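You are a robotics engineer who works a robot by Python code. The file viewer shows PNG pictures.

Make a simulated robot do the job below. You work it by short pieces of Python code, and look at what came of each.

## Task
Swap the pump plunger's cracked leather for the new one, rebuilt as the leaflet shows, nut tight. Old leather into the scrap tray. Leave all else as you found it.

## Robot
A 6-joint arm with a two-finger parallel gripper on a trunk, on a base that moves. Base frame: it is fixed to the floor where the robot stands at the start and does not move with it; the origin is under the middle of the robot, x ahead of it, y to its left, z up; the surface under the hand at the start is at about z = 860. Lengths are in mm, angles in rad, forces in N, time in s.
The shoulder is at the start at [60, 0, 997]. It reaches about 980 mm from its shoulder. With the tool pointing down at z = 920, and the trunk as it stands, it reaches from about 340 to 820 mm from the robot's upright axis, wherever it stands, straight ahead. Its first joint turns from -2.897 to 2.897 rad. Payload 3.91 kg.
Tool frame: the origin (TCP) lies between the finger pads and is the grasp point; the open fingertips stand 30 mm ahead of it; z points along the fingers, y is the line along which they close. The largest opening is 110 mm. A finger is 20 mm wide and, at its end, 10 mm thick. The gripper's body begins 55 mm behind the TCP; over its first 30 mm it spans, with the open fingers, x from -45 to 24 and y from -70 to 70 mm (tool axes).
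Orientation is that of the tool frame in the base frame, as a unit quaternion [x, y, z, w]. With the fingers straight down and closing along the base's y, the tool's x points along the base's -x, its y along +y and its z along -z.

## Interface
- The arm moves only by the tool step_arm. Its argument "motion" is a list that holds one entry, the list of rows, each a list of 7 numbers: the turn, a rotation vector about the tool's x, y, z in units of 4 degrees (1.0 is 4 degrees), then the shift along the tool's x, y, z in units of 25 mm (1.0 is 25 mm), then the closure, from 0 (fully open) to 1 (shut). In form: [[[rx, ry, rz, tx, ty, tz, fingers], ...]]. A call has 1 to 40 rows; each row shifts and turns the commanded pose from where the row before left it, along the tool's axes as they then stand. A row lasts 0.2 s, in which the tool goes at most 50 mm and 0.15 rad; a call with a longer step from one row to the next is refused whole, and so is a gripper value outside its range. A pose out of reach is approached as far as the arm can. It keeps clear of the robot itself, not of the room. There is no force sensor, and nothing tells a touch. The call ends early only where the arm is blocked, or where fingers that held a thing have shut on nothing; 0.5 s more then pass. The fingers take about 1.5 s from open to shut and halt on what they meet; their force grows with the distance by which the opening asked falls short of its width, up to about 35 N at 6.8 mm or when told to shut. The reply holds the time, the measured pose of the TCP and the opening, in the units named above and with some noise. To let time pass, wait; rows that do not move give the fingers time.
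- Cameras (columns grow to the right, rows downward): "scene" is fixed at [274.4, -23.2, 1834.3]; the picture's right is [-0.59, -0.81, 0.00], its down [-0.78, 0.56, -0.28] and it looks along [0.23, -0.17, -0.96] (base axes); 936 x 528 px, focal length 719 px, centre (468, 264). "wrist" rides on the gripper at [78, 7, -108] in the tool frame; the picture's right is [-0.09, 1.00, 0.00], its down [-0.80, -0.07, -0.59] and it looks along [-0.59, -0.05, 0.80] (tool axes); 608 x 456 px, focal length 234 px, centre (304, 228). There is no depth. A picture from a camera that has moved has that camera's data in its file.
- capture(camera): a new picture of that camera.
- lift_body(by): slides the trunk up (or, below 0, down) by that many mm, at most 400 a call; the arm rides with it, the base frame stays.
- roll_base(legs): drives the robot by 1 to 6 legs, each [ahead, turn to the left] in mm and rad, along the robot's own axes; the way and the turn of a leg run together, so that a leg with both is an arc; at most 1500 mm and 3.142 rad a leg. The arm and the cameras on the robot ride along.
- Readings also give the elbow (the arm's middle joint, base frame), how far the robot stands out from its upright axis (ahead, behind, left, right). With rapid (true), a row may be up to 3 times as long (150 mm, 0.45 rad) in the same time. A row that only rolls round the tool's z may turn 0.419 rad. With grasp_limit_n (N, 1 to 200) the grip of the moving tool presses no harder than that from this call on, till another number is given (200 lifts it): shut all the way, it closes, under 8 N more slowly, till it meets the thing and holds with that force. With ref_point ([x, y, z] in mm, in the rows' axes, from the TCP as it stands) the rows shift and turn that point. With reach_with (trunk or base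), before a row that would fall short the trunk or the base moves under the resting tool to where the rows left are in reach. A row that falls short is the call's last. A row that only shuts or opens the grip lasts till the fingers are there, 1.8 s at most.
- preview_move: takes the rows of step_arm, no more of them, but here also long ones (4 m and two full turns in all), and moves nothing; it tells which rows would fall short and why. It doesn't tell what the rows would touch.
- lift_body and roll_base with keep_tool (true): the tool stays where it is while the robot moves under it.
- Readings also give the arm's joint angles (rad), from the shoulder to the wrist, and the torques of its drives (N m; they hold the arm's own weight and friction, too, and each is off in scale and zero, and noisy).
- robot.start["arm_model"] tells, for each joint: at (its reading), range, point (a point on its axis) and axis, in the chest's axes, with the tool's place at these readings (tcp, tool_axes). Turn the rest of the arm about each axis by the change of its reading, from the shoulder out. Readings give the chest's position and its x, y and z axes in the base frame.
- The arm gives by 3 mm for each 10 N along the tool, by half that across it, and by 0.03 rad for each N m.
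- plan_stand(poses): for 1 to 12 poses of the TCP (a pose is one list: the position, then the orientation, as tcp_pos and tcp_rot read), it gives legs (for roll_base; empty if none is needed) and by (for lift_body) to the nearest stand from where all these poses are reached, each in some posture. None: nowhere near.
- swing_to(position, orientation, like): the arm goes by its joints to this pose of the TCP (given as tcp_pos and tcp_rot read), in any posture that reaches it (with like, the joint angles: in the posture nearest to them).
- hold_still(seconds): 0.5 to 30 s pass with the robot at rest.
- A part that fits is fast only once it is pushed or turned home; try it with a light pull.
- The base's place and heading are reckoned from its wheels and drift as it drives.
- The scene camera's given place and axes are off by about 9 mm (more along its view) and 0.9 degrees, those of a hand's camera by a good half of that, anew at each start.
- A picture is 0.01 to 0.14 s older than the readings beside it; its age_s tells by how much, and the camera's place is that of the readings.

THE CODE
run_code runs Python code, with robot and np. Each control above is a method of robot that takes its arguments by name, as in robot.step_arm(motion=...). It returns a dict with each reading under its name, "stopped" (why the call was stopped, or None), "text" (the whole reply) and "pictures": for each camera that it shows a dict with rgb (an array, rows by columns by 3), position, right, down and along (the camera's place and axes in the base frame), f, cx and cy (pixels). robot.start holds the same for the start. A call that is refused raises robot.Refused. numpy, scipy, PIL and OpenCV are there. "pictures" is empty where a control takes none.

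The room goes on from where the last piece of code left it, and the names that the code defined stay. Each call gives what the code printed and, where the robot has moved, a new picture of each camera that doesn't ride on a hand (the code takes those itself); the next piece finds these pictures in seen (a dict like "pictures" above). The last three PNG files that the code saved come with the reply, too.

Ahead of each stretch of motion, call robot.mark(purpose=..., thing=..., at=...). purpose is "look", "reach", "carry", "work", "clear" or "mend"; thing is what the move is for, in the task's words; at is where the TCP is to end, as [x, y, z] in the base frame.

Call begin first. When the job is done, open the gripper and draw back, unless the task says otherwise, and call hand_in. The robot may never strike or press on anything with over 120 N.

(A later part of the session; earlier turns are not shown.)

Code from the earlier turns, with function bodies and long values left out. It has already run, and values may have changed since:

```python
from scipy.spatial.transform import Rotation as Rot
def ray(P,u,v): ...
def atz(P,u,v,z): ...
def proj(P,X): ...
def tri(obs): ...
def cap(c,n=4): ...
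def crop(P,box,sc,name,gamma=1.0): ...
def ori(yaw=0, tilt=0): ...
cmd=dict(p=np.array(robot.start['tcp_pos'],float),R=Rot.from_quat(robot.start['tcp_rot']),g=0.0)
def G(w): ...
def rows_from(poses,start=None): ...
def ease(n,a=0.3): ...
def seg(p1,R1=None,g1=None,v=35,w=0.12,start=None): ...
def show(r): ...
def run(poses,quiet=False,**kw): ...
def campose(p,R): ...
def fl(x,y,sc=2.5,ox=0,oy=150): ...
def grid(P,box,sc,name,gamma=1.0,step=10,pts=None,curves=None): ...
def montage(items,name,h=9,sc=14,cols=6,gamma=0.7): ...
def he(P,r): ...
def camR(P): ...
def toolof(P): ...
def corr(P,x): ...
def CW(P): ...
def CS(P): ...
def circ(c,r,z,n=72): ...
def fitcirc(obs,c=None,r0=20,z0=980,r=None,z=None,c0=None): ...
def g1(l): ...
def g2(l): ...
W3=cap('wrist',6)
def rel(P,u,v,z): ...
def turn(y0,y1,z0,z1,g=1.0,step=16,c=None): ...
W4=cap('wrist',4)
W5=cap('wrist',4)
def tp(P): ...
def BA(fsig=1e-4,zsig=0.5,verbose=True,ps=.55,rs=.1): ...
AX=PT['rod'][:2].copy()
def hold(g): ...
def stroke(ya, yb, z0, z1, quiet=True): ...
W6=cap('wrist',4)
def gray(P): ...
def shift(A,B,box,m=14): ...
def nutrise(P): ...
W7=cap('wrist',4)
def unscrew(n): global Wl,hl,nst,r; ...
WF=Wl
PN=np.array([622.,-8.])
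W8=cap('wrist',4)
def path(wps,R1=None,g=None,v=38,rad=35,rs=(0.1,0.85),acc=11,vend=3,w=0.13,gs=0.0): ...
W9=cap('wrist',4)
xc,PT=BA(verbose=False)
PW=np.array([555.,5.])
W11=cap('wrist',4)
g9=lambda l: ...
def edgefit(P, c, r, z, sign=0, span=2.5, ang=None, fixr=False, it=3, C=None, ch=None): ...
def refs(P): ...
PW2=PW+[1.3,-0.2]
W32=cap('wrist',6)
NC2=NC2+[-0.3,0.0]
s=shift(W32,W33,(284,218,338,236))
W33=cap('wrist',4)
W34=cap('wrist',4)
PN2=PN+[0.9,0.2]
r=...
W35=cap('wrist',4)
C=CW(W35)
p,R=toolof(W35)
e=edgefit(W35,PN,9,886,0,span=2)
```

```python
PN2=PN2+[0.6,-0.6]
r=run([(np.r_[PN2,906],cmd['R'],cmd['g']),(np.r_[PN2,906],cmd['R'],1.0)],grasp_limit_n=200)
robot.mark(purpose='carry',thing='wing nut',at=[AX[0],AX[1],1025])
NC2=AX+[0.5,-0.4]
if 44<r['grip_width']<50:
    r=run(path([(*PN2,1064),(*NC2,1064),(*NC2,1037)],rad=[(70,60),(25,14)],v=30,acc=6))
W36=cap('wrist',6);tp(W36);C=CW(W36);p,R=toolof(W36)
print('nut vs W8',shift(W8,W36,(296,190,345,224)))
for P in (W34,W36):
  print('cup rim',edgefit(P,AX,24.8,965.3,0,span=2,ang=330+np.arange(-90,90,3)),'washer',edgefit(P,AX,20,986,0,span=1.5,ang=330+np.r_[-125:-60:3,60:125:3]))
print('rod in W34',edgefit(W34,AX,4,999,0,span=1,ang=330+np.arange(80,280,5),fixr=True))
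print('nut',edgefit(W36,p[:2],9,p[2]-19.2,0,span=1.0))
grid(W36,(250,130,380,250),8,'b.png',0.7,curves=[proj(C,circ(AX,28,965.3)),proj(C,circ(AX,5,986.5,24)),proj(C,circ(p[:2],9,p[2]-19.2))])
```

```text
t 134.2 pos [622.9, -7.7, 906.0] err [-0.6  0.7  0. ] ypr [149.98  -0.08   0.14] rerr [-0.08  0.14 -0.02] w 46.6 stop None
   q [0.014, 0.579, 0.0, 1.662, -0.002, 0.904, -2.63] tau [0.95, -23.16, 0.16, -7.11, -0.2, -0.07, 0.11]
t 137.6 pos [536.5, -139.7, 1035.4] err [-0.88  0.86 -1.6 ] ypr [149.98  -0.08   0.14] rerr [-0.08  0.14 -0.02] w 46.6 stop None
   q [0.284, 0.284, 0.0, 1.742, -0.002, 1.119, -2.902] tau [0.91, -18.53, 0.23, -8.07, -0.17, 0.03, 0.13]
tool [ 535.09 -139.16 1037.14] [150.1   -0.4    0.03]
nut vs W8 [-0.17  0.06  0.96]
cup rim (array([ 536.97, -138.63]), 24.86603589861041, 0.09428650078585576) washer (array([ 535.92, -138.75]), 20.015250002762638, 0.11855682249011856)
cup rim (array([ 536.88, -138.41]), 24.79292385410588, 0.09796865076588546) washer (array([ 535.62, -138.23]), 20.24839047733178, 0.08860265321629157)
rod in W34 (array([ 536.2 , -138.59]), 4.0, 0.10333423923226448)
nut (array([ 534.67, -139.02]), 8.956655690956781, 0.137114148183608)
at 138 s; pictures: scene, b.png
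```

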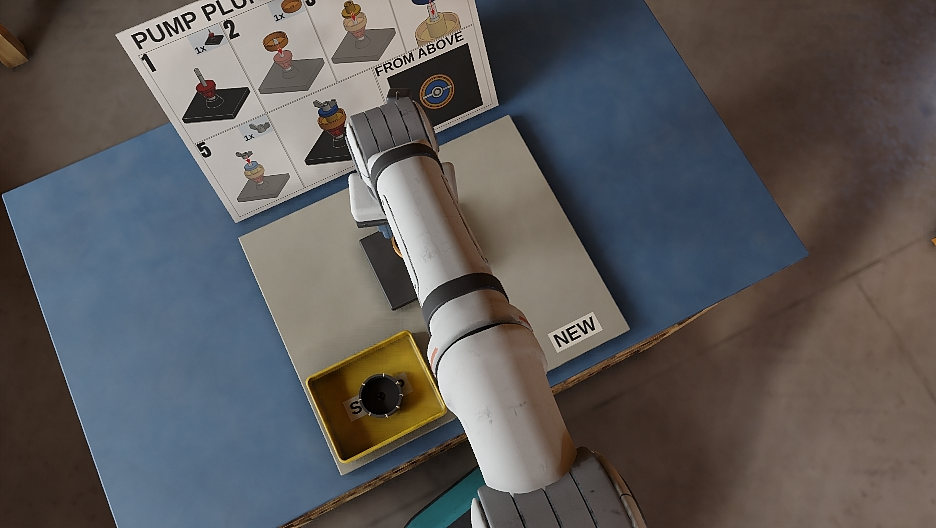

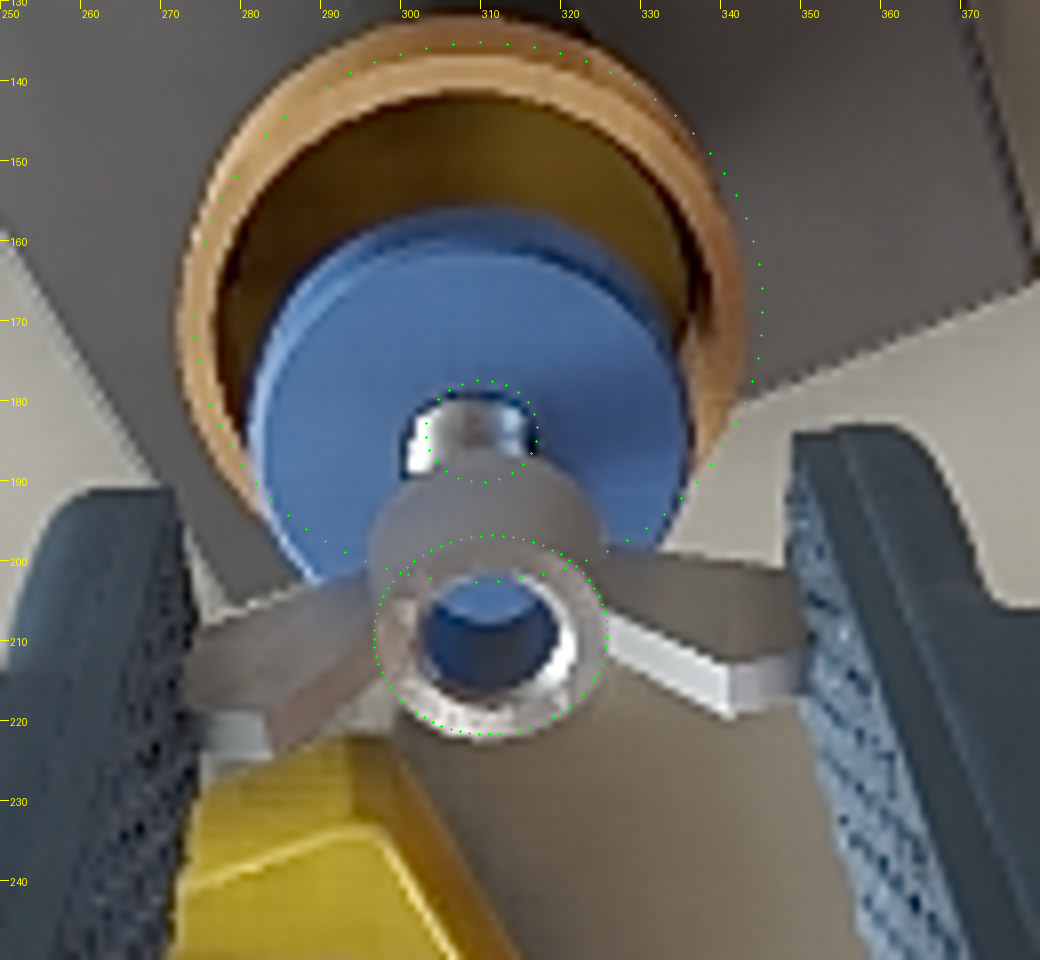

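```python
NC2=NC2+[0.9,0.6]
r=run([(np.r_[NC2,z],cmd['R'],1.0) for z in (1035.8,1034,1031.5,1029,1026.8,1025,1023.8)])
W37=cap('wrist',4);tp(W37);print('nut',shift(W36,W37,(296,190,345,224)))
def height(P):
    # tool height and place from the plate's outline and the cup
    p,R=toolof(P);a0=np.degrees(np.arctan2(*(P['position'][:2]-AX)[::-1]))
    w=edgefit(P,AX,20,986,0,span=1.5,ang=a0+np.r_[-100:-60:3,60:100:3]);c=edgefit(P,AX,24.8,965.3,0,span=2,ang=a0+np.arange(-90,90,3))
    n=edgefit(P,p[:2],9,p[2]-19.2,0,span=1.0);print('washer',w,'\ncup',c,'\nnut',n)
height(W37)
grid(W37,(250,130,380,250),6,'a.png',0.6);grid(WF,(250,130,380,250),6,'b.png',0.6)
```

```text
t 139.2 pos [539.2, -139.6, 1026.2] err [0.92 0.36 2.4 ] ypr [150.09   0.03   0.11] rerr [-0.11  0.03  0.09] w 46.6 stop None
   q [0.283, 0.298, 0.0, 1.752, -0.003, 1.093, -2.899] tau [0.29, -13.63, 0.24, -4.63, -0.05, 0.49, 0.11]
tool [ 537.55 -140.13 1026.45] [150.    -0.12   0.1 ]
nut [ 0.3  -0.15  0.82]
washer (array([ 536.86, -139.91]), 20.023508801830115, 0.14238990570316368) 
cup (array([ 537.5 , -139.62]), 24.728541354785115, 0.09237135904746552) 
nut (array([ 537.34, -140.18]), 8.96695932077244, 0.10618212499221258)
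at 139 s; pictures: scene, a.png, b.png
```

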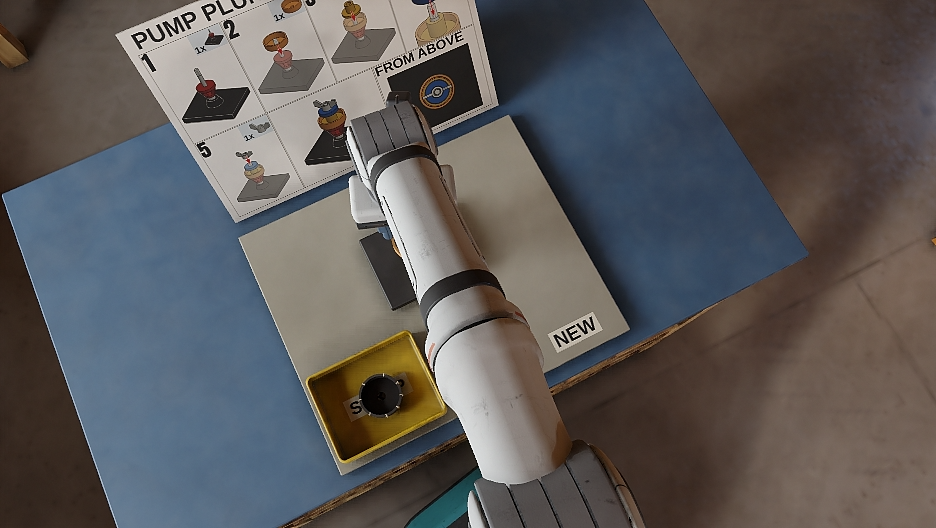

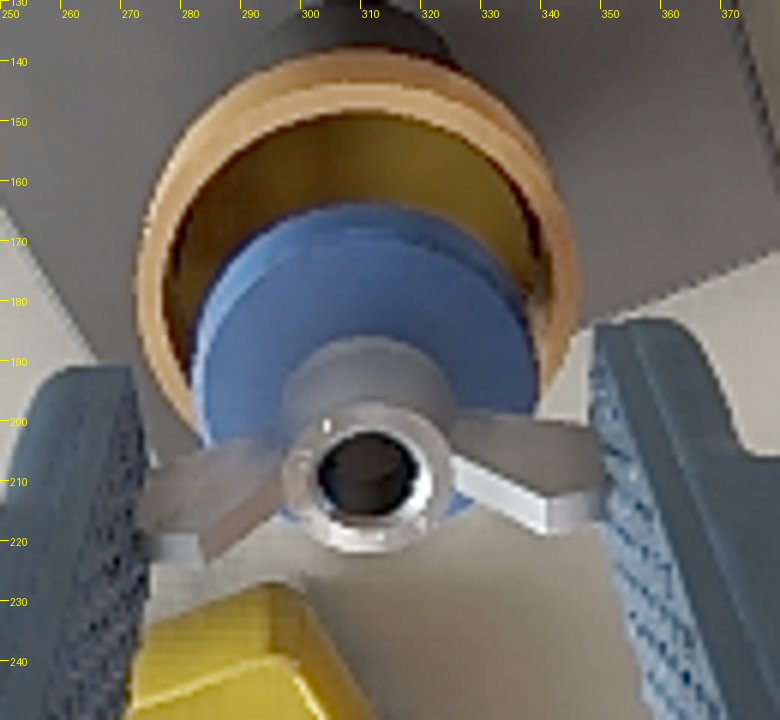

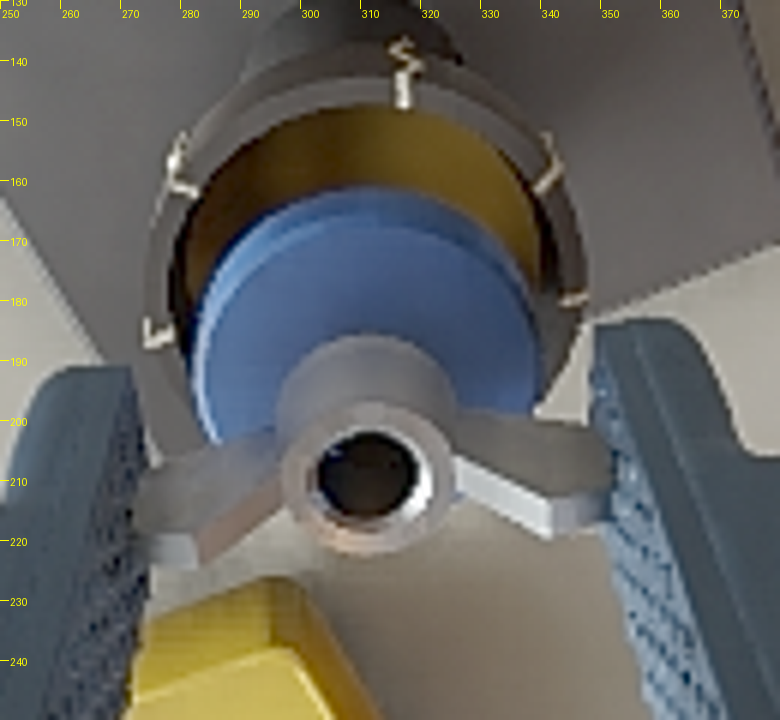

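```python
robot.mark(purpose='work',thing='wing nut',at=[AX[0],AX[1],1019])
NC=NC2+[-0.4,0]
r=run(turn(150,-180,1024.2,1023.0,step=16))
W38=cap('wrist',4);tp(W38)
r=run([(np.r_[NC,z],cmd['R'],1.0) for z in (1026,1028)])
W39=cap('wrist',4);tp(W39);print('cup',shift(W38,W39,(272,135,350,168)),'nut',shift(W38,W39,(296,195,345,224)))
grid(W38,(250,130,380,250),6,'a.png',0.6);grid(W39,(250,130,380,250),6,'b.png',0.6)
```

```text
t 144.5 pos [538.2, -139.5, 1024.2] err [0.32 0.46 1.2 ] ypr [-179.54    0.23   -0.11] rerr [ 0.11 -0.23  0.46] w 46.6 stop None
   q [0.284, 0.298, 0.0, 1.758, 0.002, 1.084, 2.85] tau [2.61, -14.18, 0.24, -5.78, -0.61, 0.25, 0.12]
tool [ 536.91 -139.39 1024.43] [-179.64    0.14   -0.16]
t 145.1 pos [538.2, -139.5, 1024.2] err [ 0.32  0.46 -3.8 ] ypr [-179.66    0.      0.  ] rerr [0.   0.   0.34] w 46.6 stop None
   q [0.283, 0.297, 0.0, 1.758, 0.0, 1.087, 2.854] tau [0.25, -21.26, 0.25, -8.65, -0.07, 0.79, 0.2]
tool [ 537.84 -140.1  1025.56] [-179.63   -0.12    0.  ]
cup [-0.06 -0.18  1.  ] nut [0.05 0.01 1.  ]
at 145 s; pictures: scene, a.png, b.png
```

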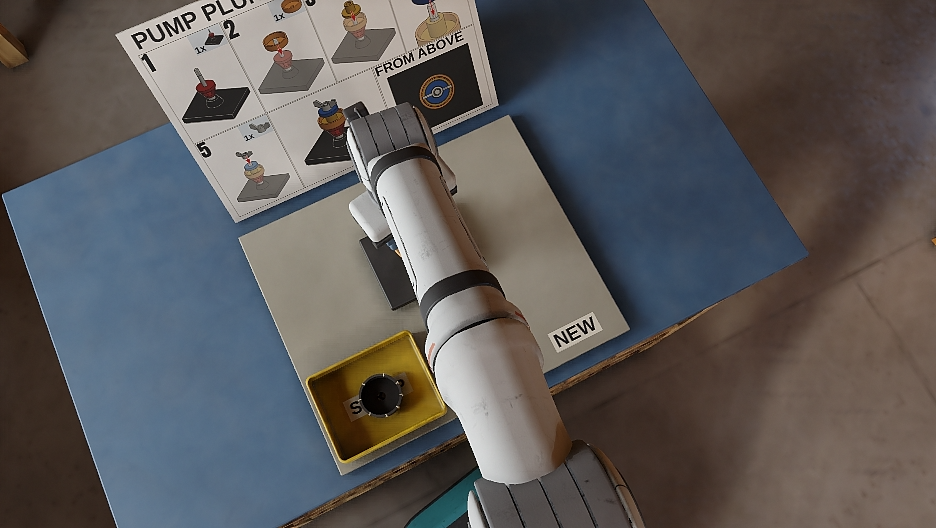

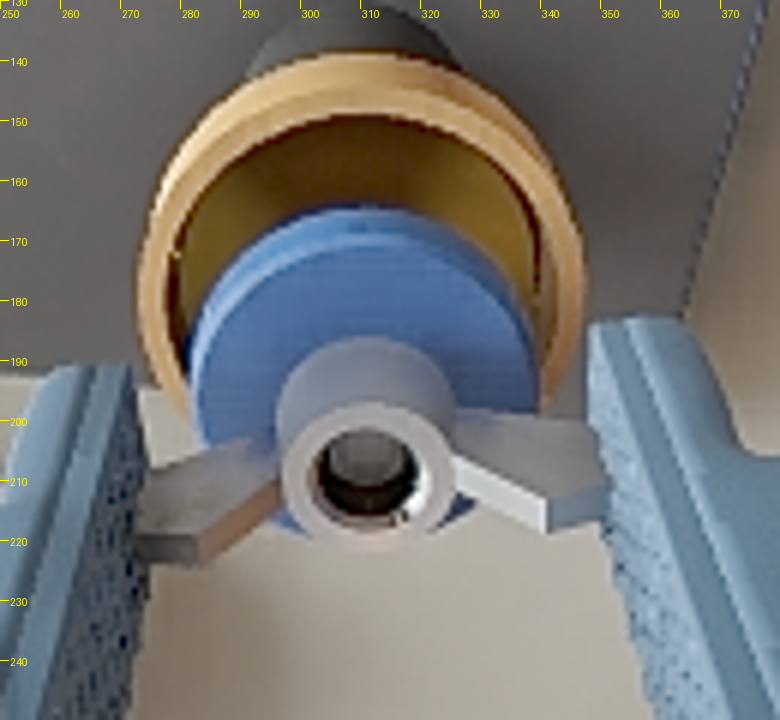

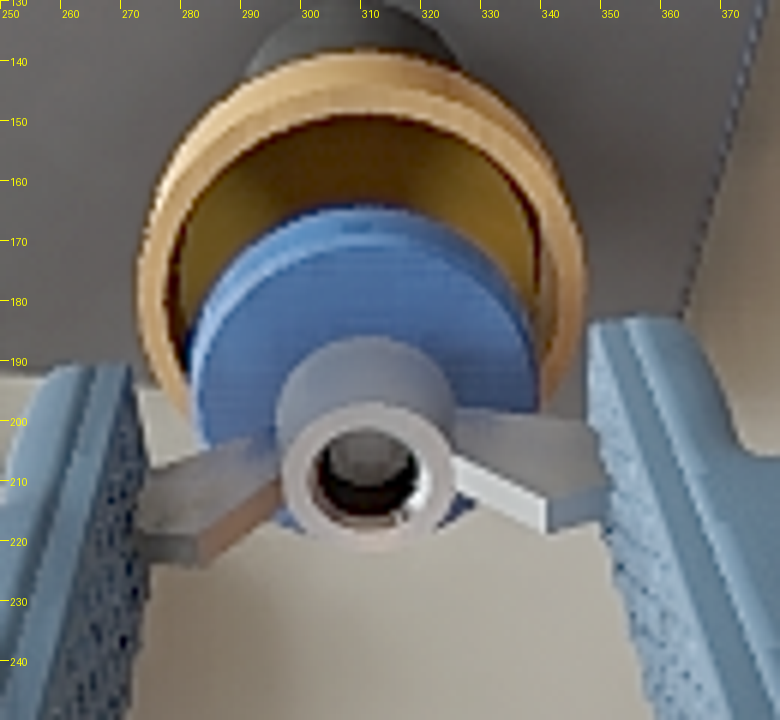

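```python
tot=330.
def zc(t): return 1026.4-1.5*t/360
def screw(n,yb=-180):
    global tot,r,Wl
    for i in range(n):
        ps=[(np.r_[NC,zc(tot)],cmd['R'],G(60)),(np.r_[NC,zc(tot)],cmd['R'],G(60))] if abs(cmd['p'][2]-zc(tot))>1.5 else hold(G(60))
        ps+=turn(-180,0,ps[-1][0][2],zc(tot),g=G(60),step=23.5)
        ps+=[(ps[-1][0],ps[-1][1],G(60)),(ps[-1][0],ps[-1][1],1.0)]+turn(0,yb,zc(tot),zc(tot-yb)-0.3,step=22)
        r=run(ps);tot-=yb
        Wl=cap('wrist',4);tp(Wl);a=shift(W38,Wl,(272,135,350,160));b=shift(W38,Wl,(326,200,348,222));c=shift(W38,Wl,(274,202,298,226))
        print(tot,'cup',a,'wings',b,c,'down',round(a[1]/0.58-(b[1]+c[1])/1.9,2))
        if r['stopped'] or abs(r['grip_width']-46.6)>0.6 or r['joint torques'][6]>0.27: print('check');break
    grid(Wl,(250,130,380,250),7,'b.png',0.6)
screw(4)
```

```text
t 150.9 pos [537.0, -139.8, 1022.8] err [-0.88  0.16 -1.18] ypr [180.     0.11  -0.23] rerr [ 0.23 -0.11 -0.  ] w 46.6 stop None
   q [0.284, 0.297, 0.0, 1.763, 0.002, 1.084, 2.855] tau [1.01, -18.32, 0.2, -7.72, -0.16, -0.12, 0.1]
tool [ 536.   -139.98 1023.44] [-179.98   -0.16   -0.13]
510.0 cup [-0.11 -1.6   1.  ] wings [ 0.46 -1.13  0.99] [-0.34 -1.1   0.97] down -1.58
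t 157.0 pos [536.9, -139.7, 1022.3] err [-0.98  0.26 -0.93] ypr [179.66  -0.11   0.23] rerr [-0.23  0.11 -0.34] w 46.6 stop None
   q [0.283, 0.297, 0.0, 1.763, -0.002, 1.082, 2.868] tau [-0.97, -18.33, 0.16, -8.03, 0.18, -0.29, 0.15]
tool [ 534.89 -139.48 1023.12] [179.74  -0.24   0.02]
690.0 cup [-0.3  -1.68  1.  ] wings [ 0.61 -1.39  0.98] [-0.42 -1.45  0.96] down -1.41
t 162.9 pos [537.5, -138.8, 1022.2] err [-0.38  1.16 -0.28] ypr [179.77  -0.11   0.11] rerr [-0.11  0.11 -0.23] w 46.6 stop None
   q [0.283, 0.3, 0.0, 1.763, -0.002, 1.08, 2.864] tau [-0.22, -19.44, 0.26, -9.77, 0.13, -0.95, 0.18]
tool [ 535.3  -139.11 1022.92] [179.75  -0.23  -0.02]
870.0 cup [-0.24 -1.2   0.99] wings [ 0.89 -0.6   0.98] [-0.62 -0.98  0.91] down -1.25
t 168.7 pos [537.9, -138.4, 1020.5] err [ 0.02  1.56 -1.23] ypr [179.89  -0.11  -0.11] rerr [ 0.11  0.11 -0.11] w 46.6 stop None
   q [0.284, 0.298, 0.0, 1.766, 0.002, 1.079, 2.857] tau [1.75, -19.61, 0.22, -8.99, -0.23, -0.53, 0.14]
tool [ 536.03 -140.09 1020.7 ] [179.92  -0.2   -0.16]
1050.0 cup [-0.24 -1.49  0.99] wings [ 1.21 -0.94  0.97] [-0.93 -1.45  0.86] down -1.32
at 169 s; pictures: scene, b.png
```

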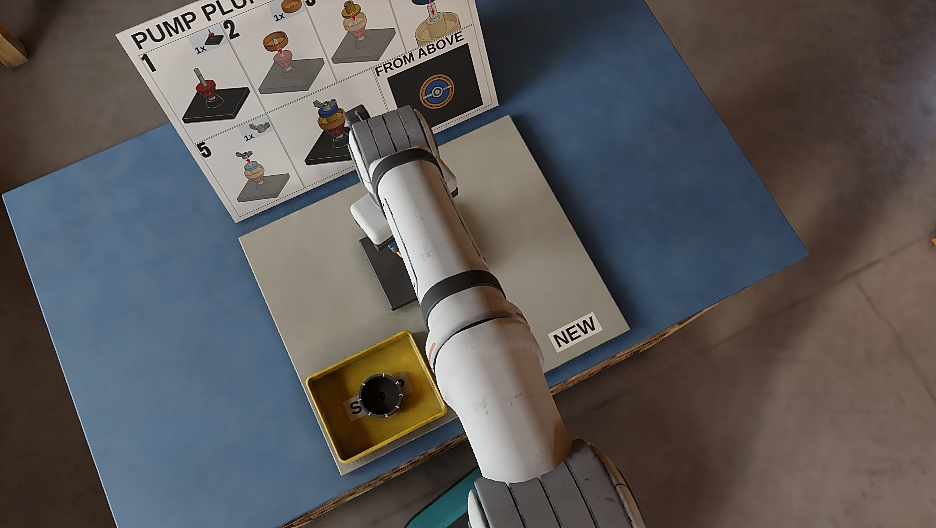

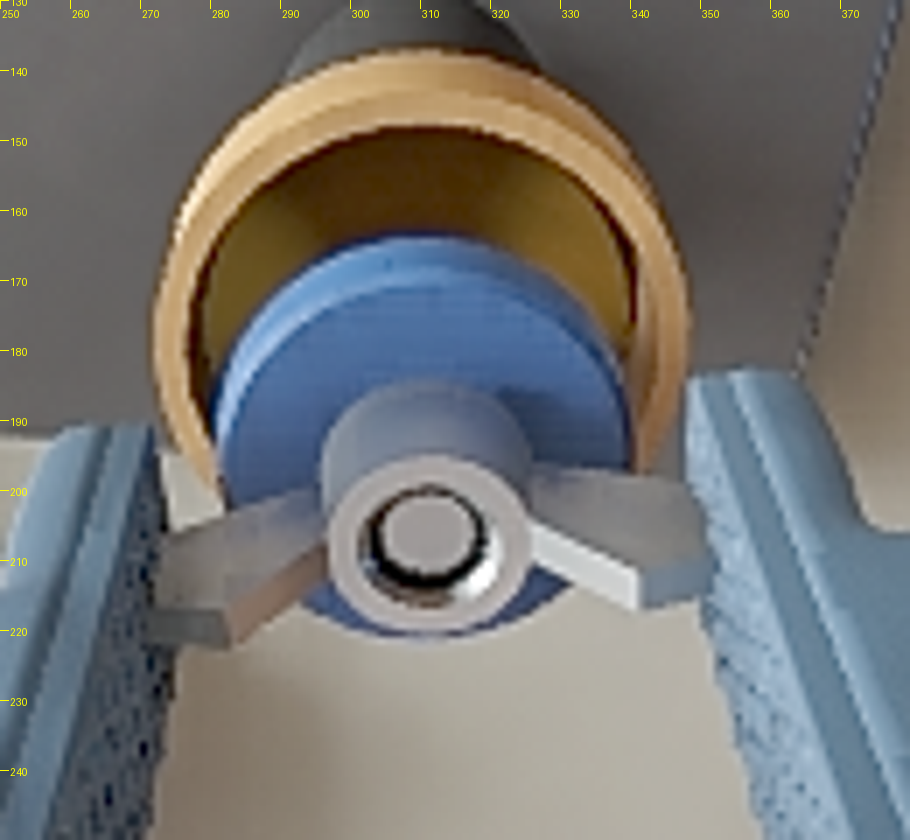

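```python
def nuth(P,z0=1000.5,v=False):
    p,R=toolof(P);a0=np.degrees(np.arctan2(*(P['position'][:2]-AX)[::-1]))
    n=edgefit(P,p[:2],9,z0,0,span=1.3)
    ro=edgefit(P,n[0],4,999,-1,span=1.2,fixr=True)
    o=CW(P)['position'];d=np.r_[n[0],z0]-o;t=((ro[0]-o[:2])@d[:2])/(d[:2]@d[:2])
    if v:print(n,ro)
    return round(o[2]+t*d[2],2)
for n,P in dict(W3=W3,W4=W4,W5=W5,W6=W6,W7=W7,now=Wl).items(): print(n,nuth(P,v=True))
```

```text
(array([ 537.62, -140.65]), 8.918360154597979, 0.1318508675584873) (array([ 537.96, -140.7 ]), 4.0, 0.05345211145057882)
W3 999.95
(array([ 537.17, -140.24]), 9.033937110911857, 0.052636815832700634) (array([ 537.46, -140.04]), 4.0, 0.05214667631483394)
W4 999.94
(array([ 536.09, -139.95]), 9.150040796354677, 0.05601283914609745) (array([ 536.11, -139.92]), 4.0, 0.10112784198015268)
W5 1000.5
(array([ 535.53, -139.68]), 9.097055176204835, 0.09840945848675187) (array([ 535.76, -139.81]), 4.0, 0.05165126636356909)
W6 1000.92
(array([ 535.14, -138.42]), 9.214517328282803, 0.1001580979672454) (array([ 535.76, -138.69]), 4.0, 0.09702583363109785)
W7 1001.56
(array([ 536.6 , -140.08]), 9.117581694161563, 0.09950238136251333) (array([ 537.03, -140.03]), 4.0, 0.052248280820326176)
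now 1001.2
at 169 s; pictures: none, as the robot has not moved
```

```python
screw(1);print('hub top',nuth(Wl))
if r['joint torques'][6]<0.27 and abs(r['grip_width']-46.6)<0.6:
    screw(1,-100);print('hub top',nuth(Wl))
```

```text
t 174.5 pos [537.7, -138.5, 1018.7] err [-0.18  1.46 -2.28] ypr [179.89   0.     0.  ] rerr [ 0.    0.   -0.11] w 46.6 stop None
   q [0.284, 0.298, 0.0, 1.77, 0.002, 1.07, 2.859] tau [1.63, -19.84, 0.25, -9.86, -0.25, -0.85, 0.14]
tool [ 535.9  -138.72 1020.25] [179.93   0.05  -0.15]
1230.0 cup [-0.29 -0.4   0.99] wings [1.53 0.16 0.95] [-1.11 -0.84  0.82] down -0.34
hub top 1000.73
t 179.6 pos [538.2, -138.8, 1018.8] err [ 0.32  1.16 -1.76] ypr [-99.98   0.16  -0.01] rerr [ 0.16 -0.01  0.02] w 46.6 stop None
   q [0.284, 0.3, 0.0, 1.768, 0.002, 1.073, 1.461] tau [0.78, -18.03, 0.19, -7.84, -0.15, -0.01, 0.15]
tool [ 535.64 -141.33 1019.93] [-100.     -0.09   -0.13]
1330.0 cup [ 2.1  -0.61  0.88] wings [11.23 11.87  0.65] [-9.62  4.74  0.36] down -9.79
hub top 1000.45
at 180 s; pictures: scene, b.png
```

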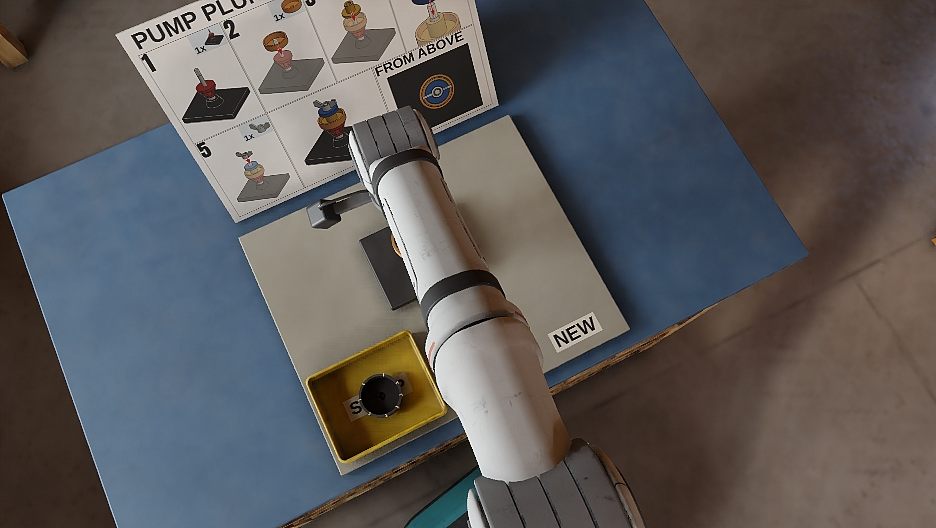

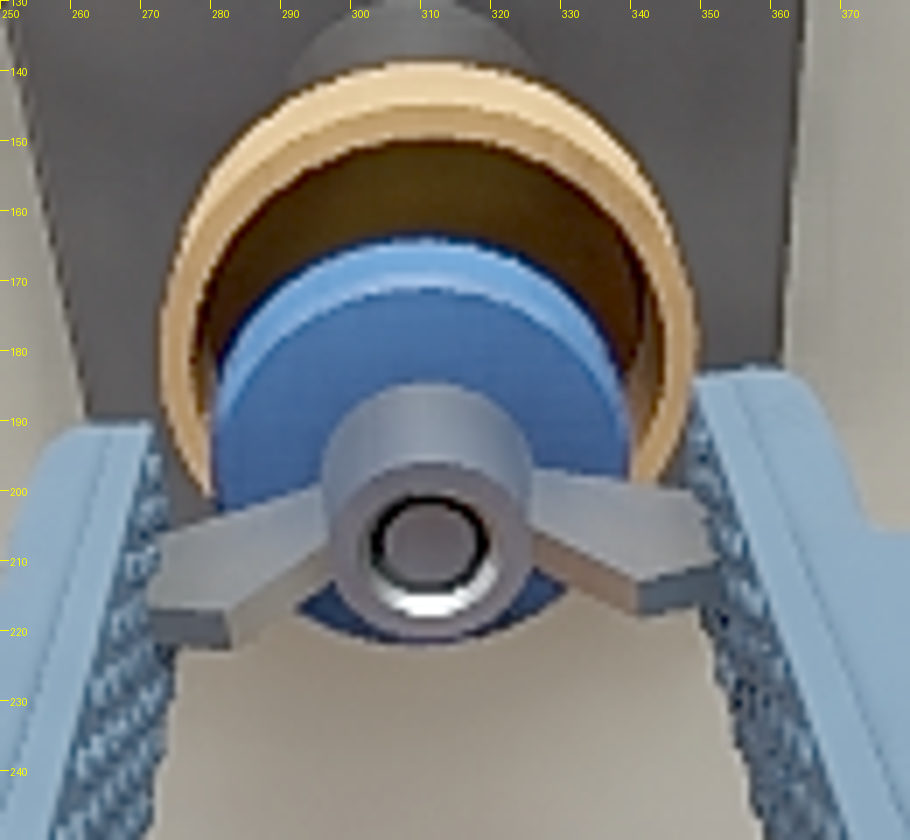

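```python
yaw=-100.
def snug(step,ymin,lim=0.3):
    global yaw,tot,r,Wl
    while yaw-step>=ymin-1e-6:
        ps=turn(yaw,yaw-step,cmd['p'][2],cmd['p'][2]-step/240,step=12);r=run(ps,quiet=True);yaw-=step;tot+=step
        lag=np.degrees((Rot.from_quat(r['tcp_rot'])*cmd['R'].inv()).as_rotvec())[2]
        print(tot,yaw,'tau',r['joint torques'][6],'lag',round(lag,2),'w',r['grip_width'],r['stopped'])
        if r['stopped'] or r['joint torques'][6]>lim or abs(r['grip_width']-46.6)>0.35:break
    Wl=cap('wrist',4);print('hub top',nuth(Wl));grid(Wl,(250,130,380,250),7,'b.png',0.6)
snug(20,-180)
```

```text
1350.0 -120.0 tau 0.14 lag 0.16 w 46.6 None
1370.0 -140.0 tau 0.09 lag -0.12 w 46.6 None
1390.0 -160.0 tau 0.11 lag -0.08 w 46.6 None
1410.0 -180.0 tau 0.11 lag -0.0 w 46.6 None
hub top 1000.03
at 182 s; pictures: scene, b.png
```

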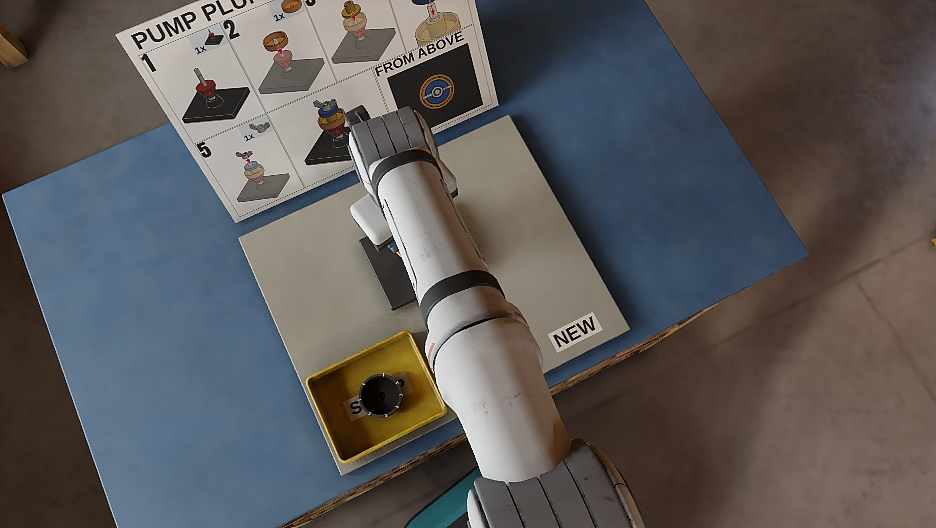

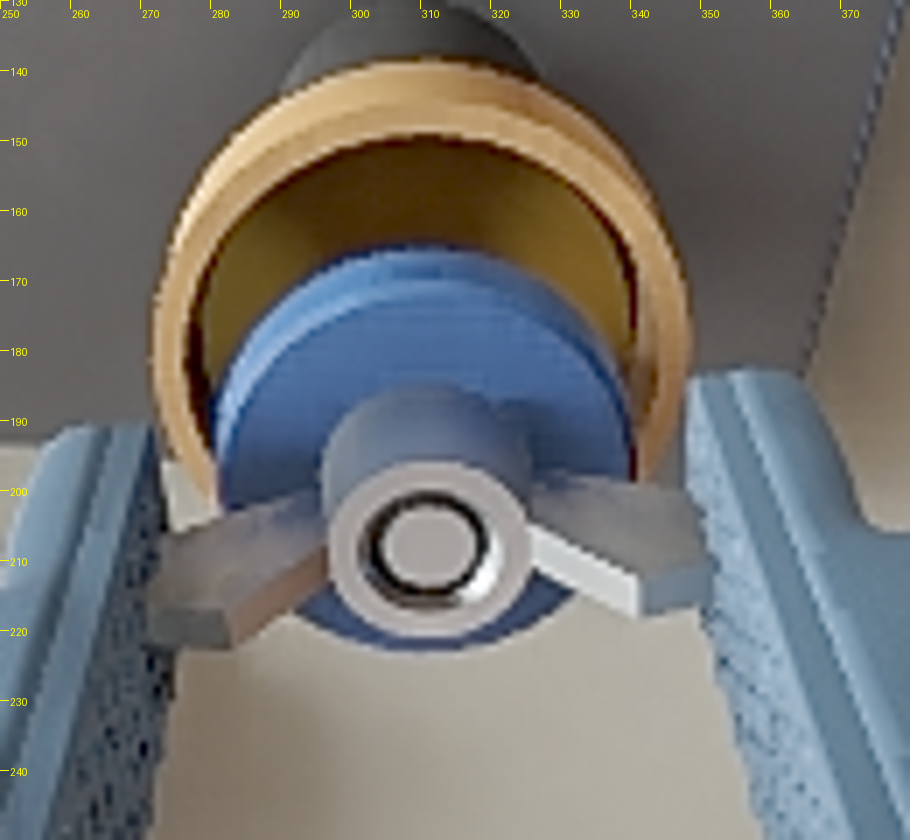

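```python
ps=hold(G(60))+turn(-180,0,cmd['p'][2],1019.8,g=G(60),step=23.5)
ps+=[(ps[-1][0],ps[-1][1],G(60)),(ps[-1][0],ps[-1][1],1.0)]
r=run(ps);yaw=0.
WT0=cap('wrist',4)
if abs(r['grip_width']-46.6)<0.4: snug(12,-120,lim=0.27)
```

```text
t 186.3 pos [537.8, -139.4, 1018.7] err [-0.08  0.56 -1.1 ] ypr [ 0.34 -0.    0.23] rerr [0.23 0.   0.34] w 46.6 stop None
   q [0.284, 0.302, 0.0, 1.766, 0.003, 1.073, -0.293] tau [1.05, -17.87, 0.24, -7.83, -0.13, 0.14, 0.12]
1422.0 -12.0 tau 0.18 lag 0.07 w 46.6 None
1434.0 -24.0 tau 0.08 lag 0.35 w 46.6 None
1446.0 -36.0 tau 0.34 lag 0.47 w 46.6 None
hub top 1000.57
at 188 s; pictures: scene, b.png
```

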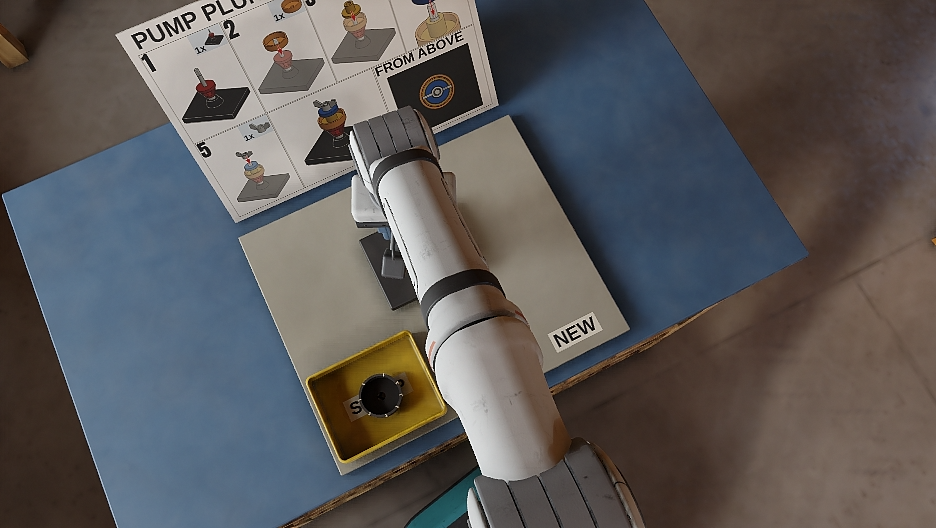

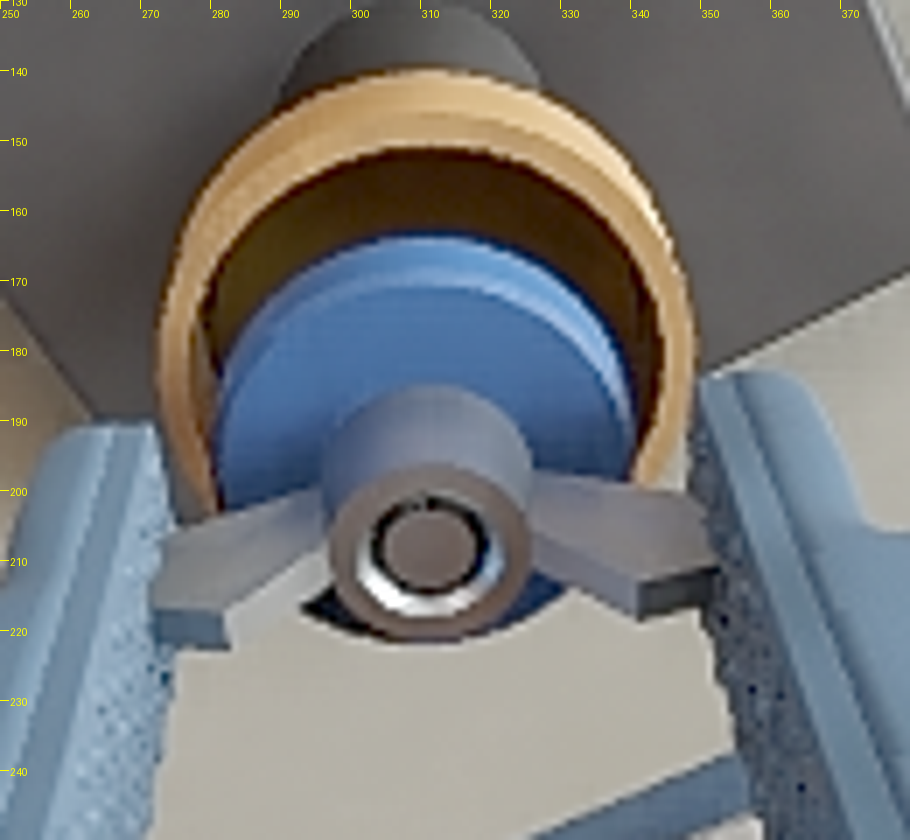

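```python
WT1=Wl
def tighten(step,n,lim):
    global yaw,tot,r,Wl
    for i in range(n):
        r=run([(cmd['p'].copy(),ori(yaw-step*k),1.0) for k in (0.5,1)],quiet=True);yaw-=step;tot+=step
        lag=np.degrees((Rot.from_quat(r['tcp_rot'])*cmd['R'].inv()).as_rotvec())[2]
        Wl=cap('wrist',2);a=shift(WT1,Wl,(336,206,349,221),m=8);b=shift(WT1,Wl,(274,212,286,225),m=8)
        slip=np.degrees((b[1]-a[1])/66/0.85)
        print(tot,yaw,'tau',r['joint torques'][6],'lag',round(lag,2),'w',r['grip_width'],'slip',round(slip,1),r['stopped'])
        if r['stopped'] or r['joint torques'][6]>lim or abs(slip)>2.5:break
    grid(Wl,(250,130,380,250),7,'b.png',0.6)
tighten(6,5,0.9)
```

```text
1452.0 -42.0 tau 0.45 lag 0.53 w 46.6 slip 0.1 None
1458.0 -48.0 tau 0.54 lag 0.97 w 46.6 slip 0.1 None
1464.0 -54.0 tau 0.77 lag 0.87 w 46.6 slip 2.4 None
1470.0 -60.0 tau 0.54 lag 1.08 w 46.5 slip 6.0 None
at 191 s; pictures: scene, b.png
```

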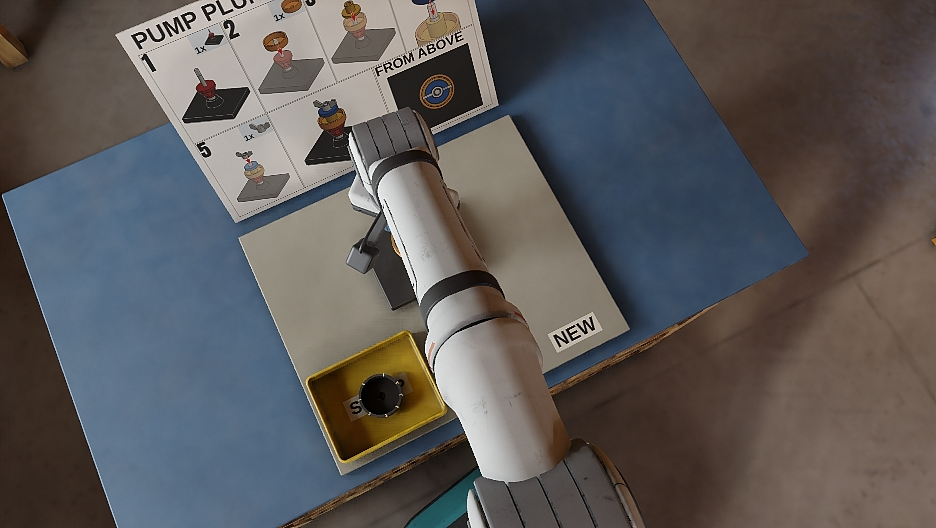

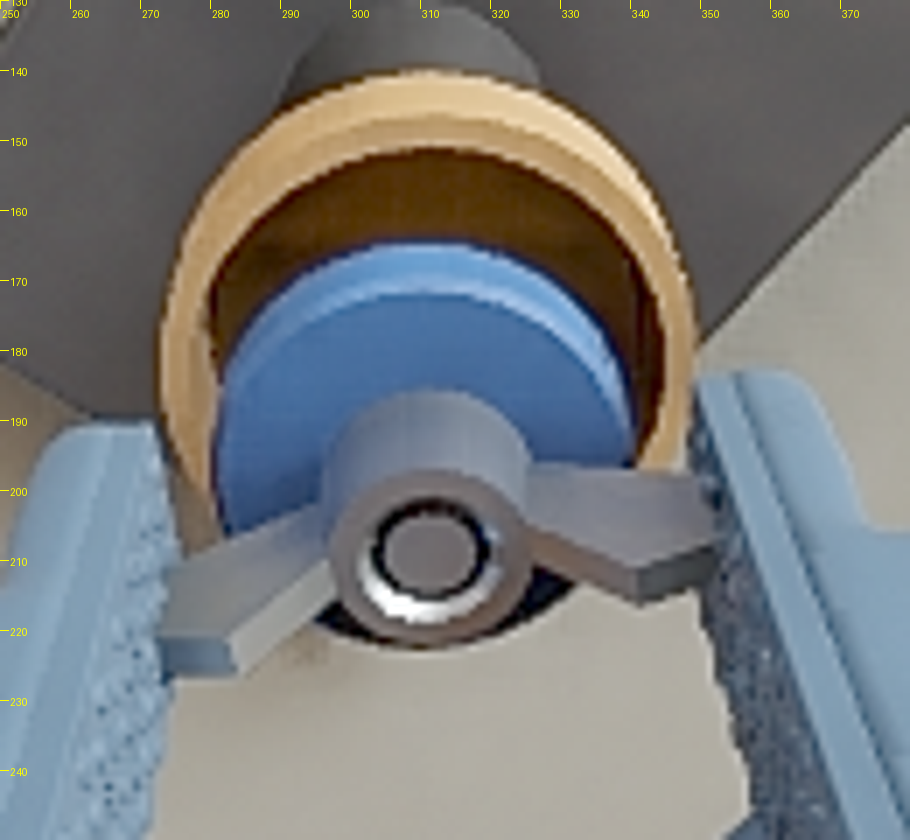

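```python
z=cmd['p'][2]
ps=hold(G(58))+turn(yaw,-4,z,z,g=G(58),step=20)
ps+=[(ps[-1][0],ps[-1][1],G(58)),(ps[-1][0],ps[-1][1],G(34))]
r=run(ps);yaw=-4.
WK=cap('wrist',4);tp(WK)
grid(WK,(250,150,380,270),8,'b.png',0.6)
```

```text
t 193.0 pos [538.4, -139.1, 1018.1] err [ 0.52  0.86 -1.55] ypr [-3.9  -0.11  0.12] rerr [ 0.11 -0.12  0.1 ] w 33.4 stop None
   q [0.286, 0.302, 0.0, 1.77, 0.003, 1.068, -0.218] tau [1.07, -18.4, 0.17, -7.61, -0.2, 0.08, 0.15]
tool [ 537.1  -140.56 1018.63] [-3.84 -0.17  0.05]
at 193 s; pictures: scene, b.png
```

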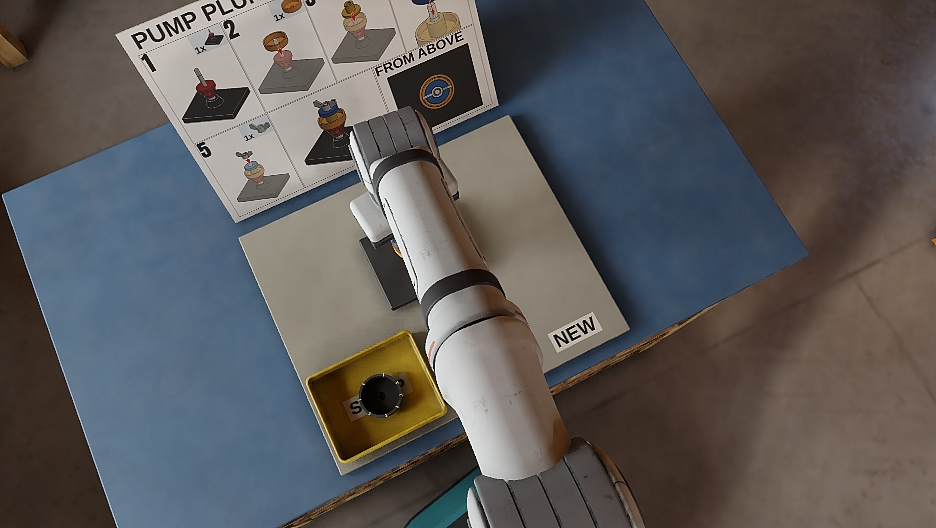

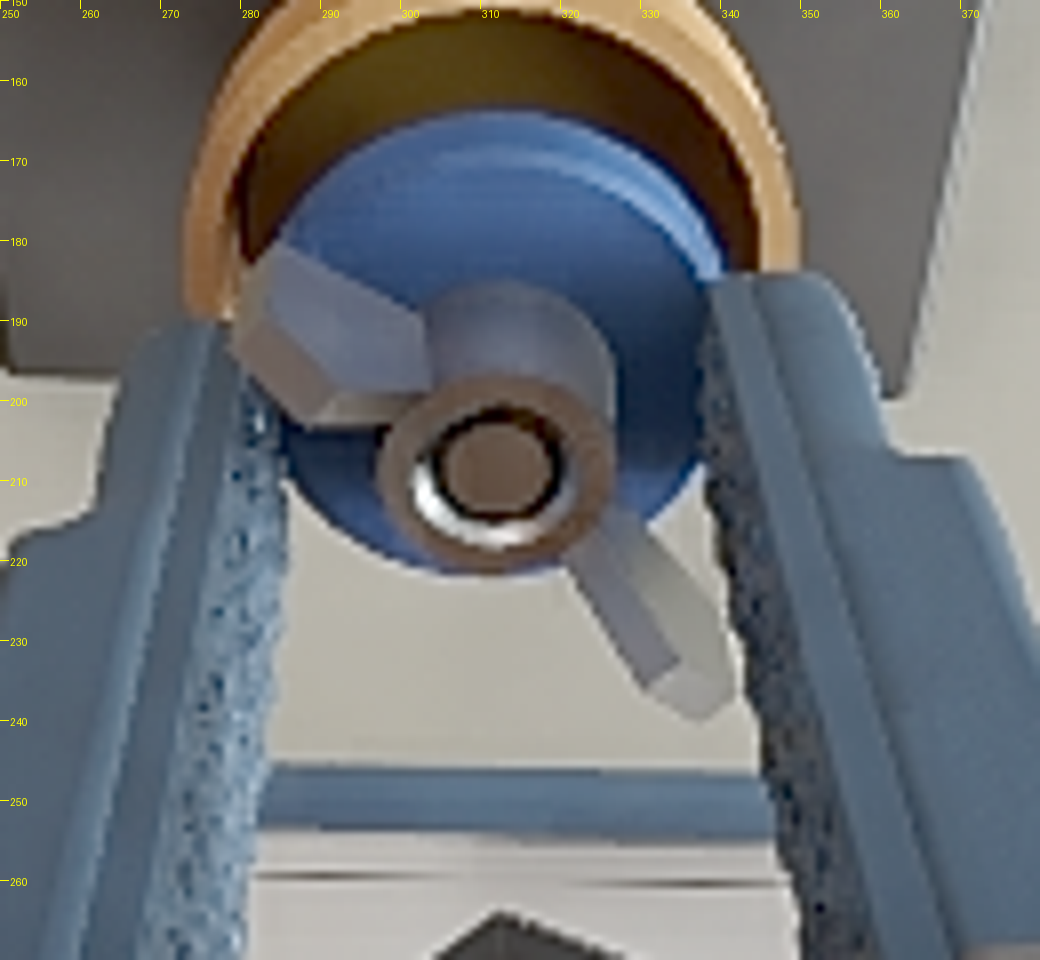

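```python
def wingang(P,a,b,z=1010):
    C=CW(P);d=atz(C,*b,z)-atz(C,*a,z);return round(float(np.degrees(np.arctan2(-d[0],d[1]))),1),round(float(np.linalg.norm(d)),1)
g8=lambda x,y:(250+x/8,150+y/8)
print('nut angle',wingang(WK,g8(321,408),g8(661,674)))
def push(ys):
    global r,yaw
    r=run([(cmd['p'].copy(),ori(y),cmd['g']) for y in ys],quiet=True);yaw=ys[-1]
    lag=np.degrees((Rot.from_quat(r['tcp_rot'])*cmd['R'].inv()).as_rotvec())[2]
    print(yaw,'tau',r['joint torques'][6],'lag',round(lag,2),'w',r['grip_width'],r['stopped'])
push([-10,-16,-20,-22])
for i in range(4):
    if r['stopped'] or r['joint torques'][6]>0.88 or r['grip_width']>39:break
    push([yaw-2.5,yaw-4.5])
WK2=cap('wrist',4);tp(WK2)
grid(WK2,(250,150,380,270),8,'b.png',0.6)
grid(WK2,(100,0,520,290),3,'a.png',0.6,step=50,pts=proj(CW(WK2),[PT[k] for k in('p1','p2','p3','p4')]))
```

```text
nut angle (-52.0, 34.0)
-22 tau 0.95 lag 1.27 w 34.7 None
tool [ 537.36 -140.28 1018.52] [-20.79  -0.16   0.04]
at 194 s; pictures: scene, b.png, a.png
```

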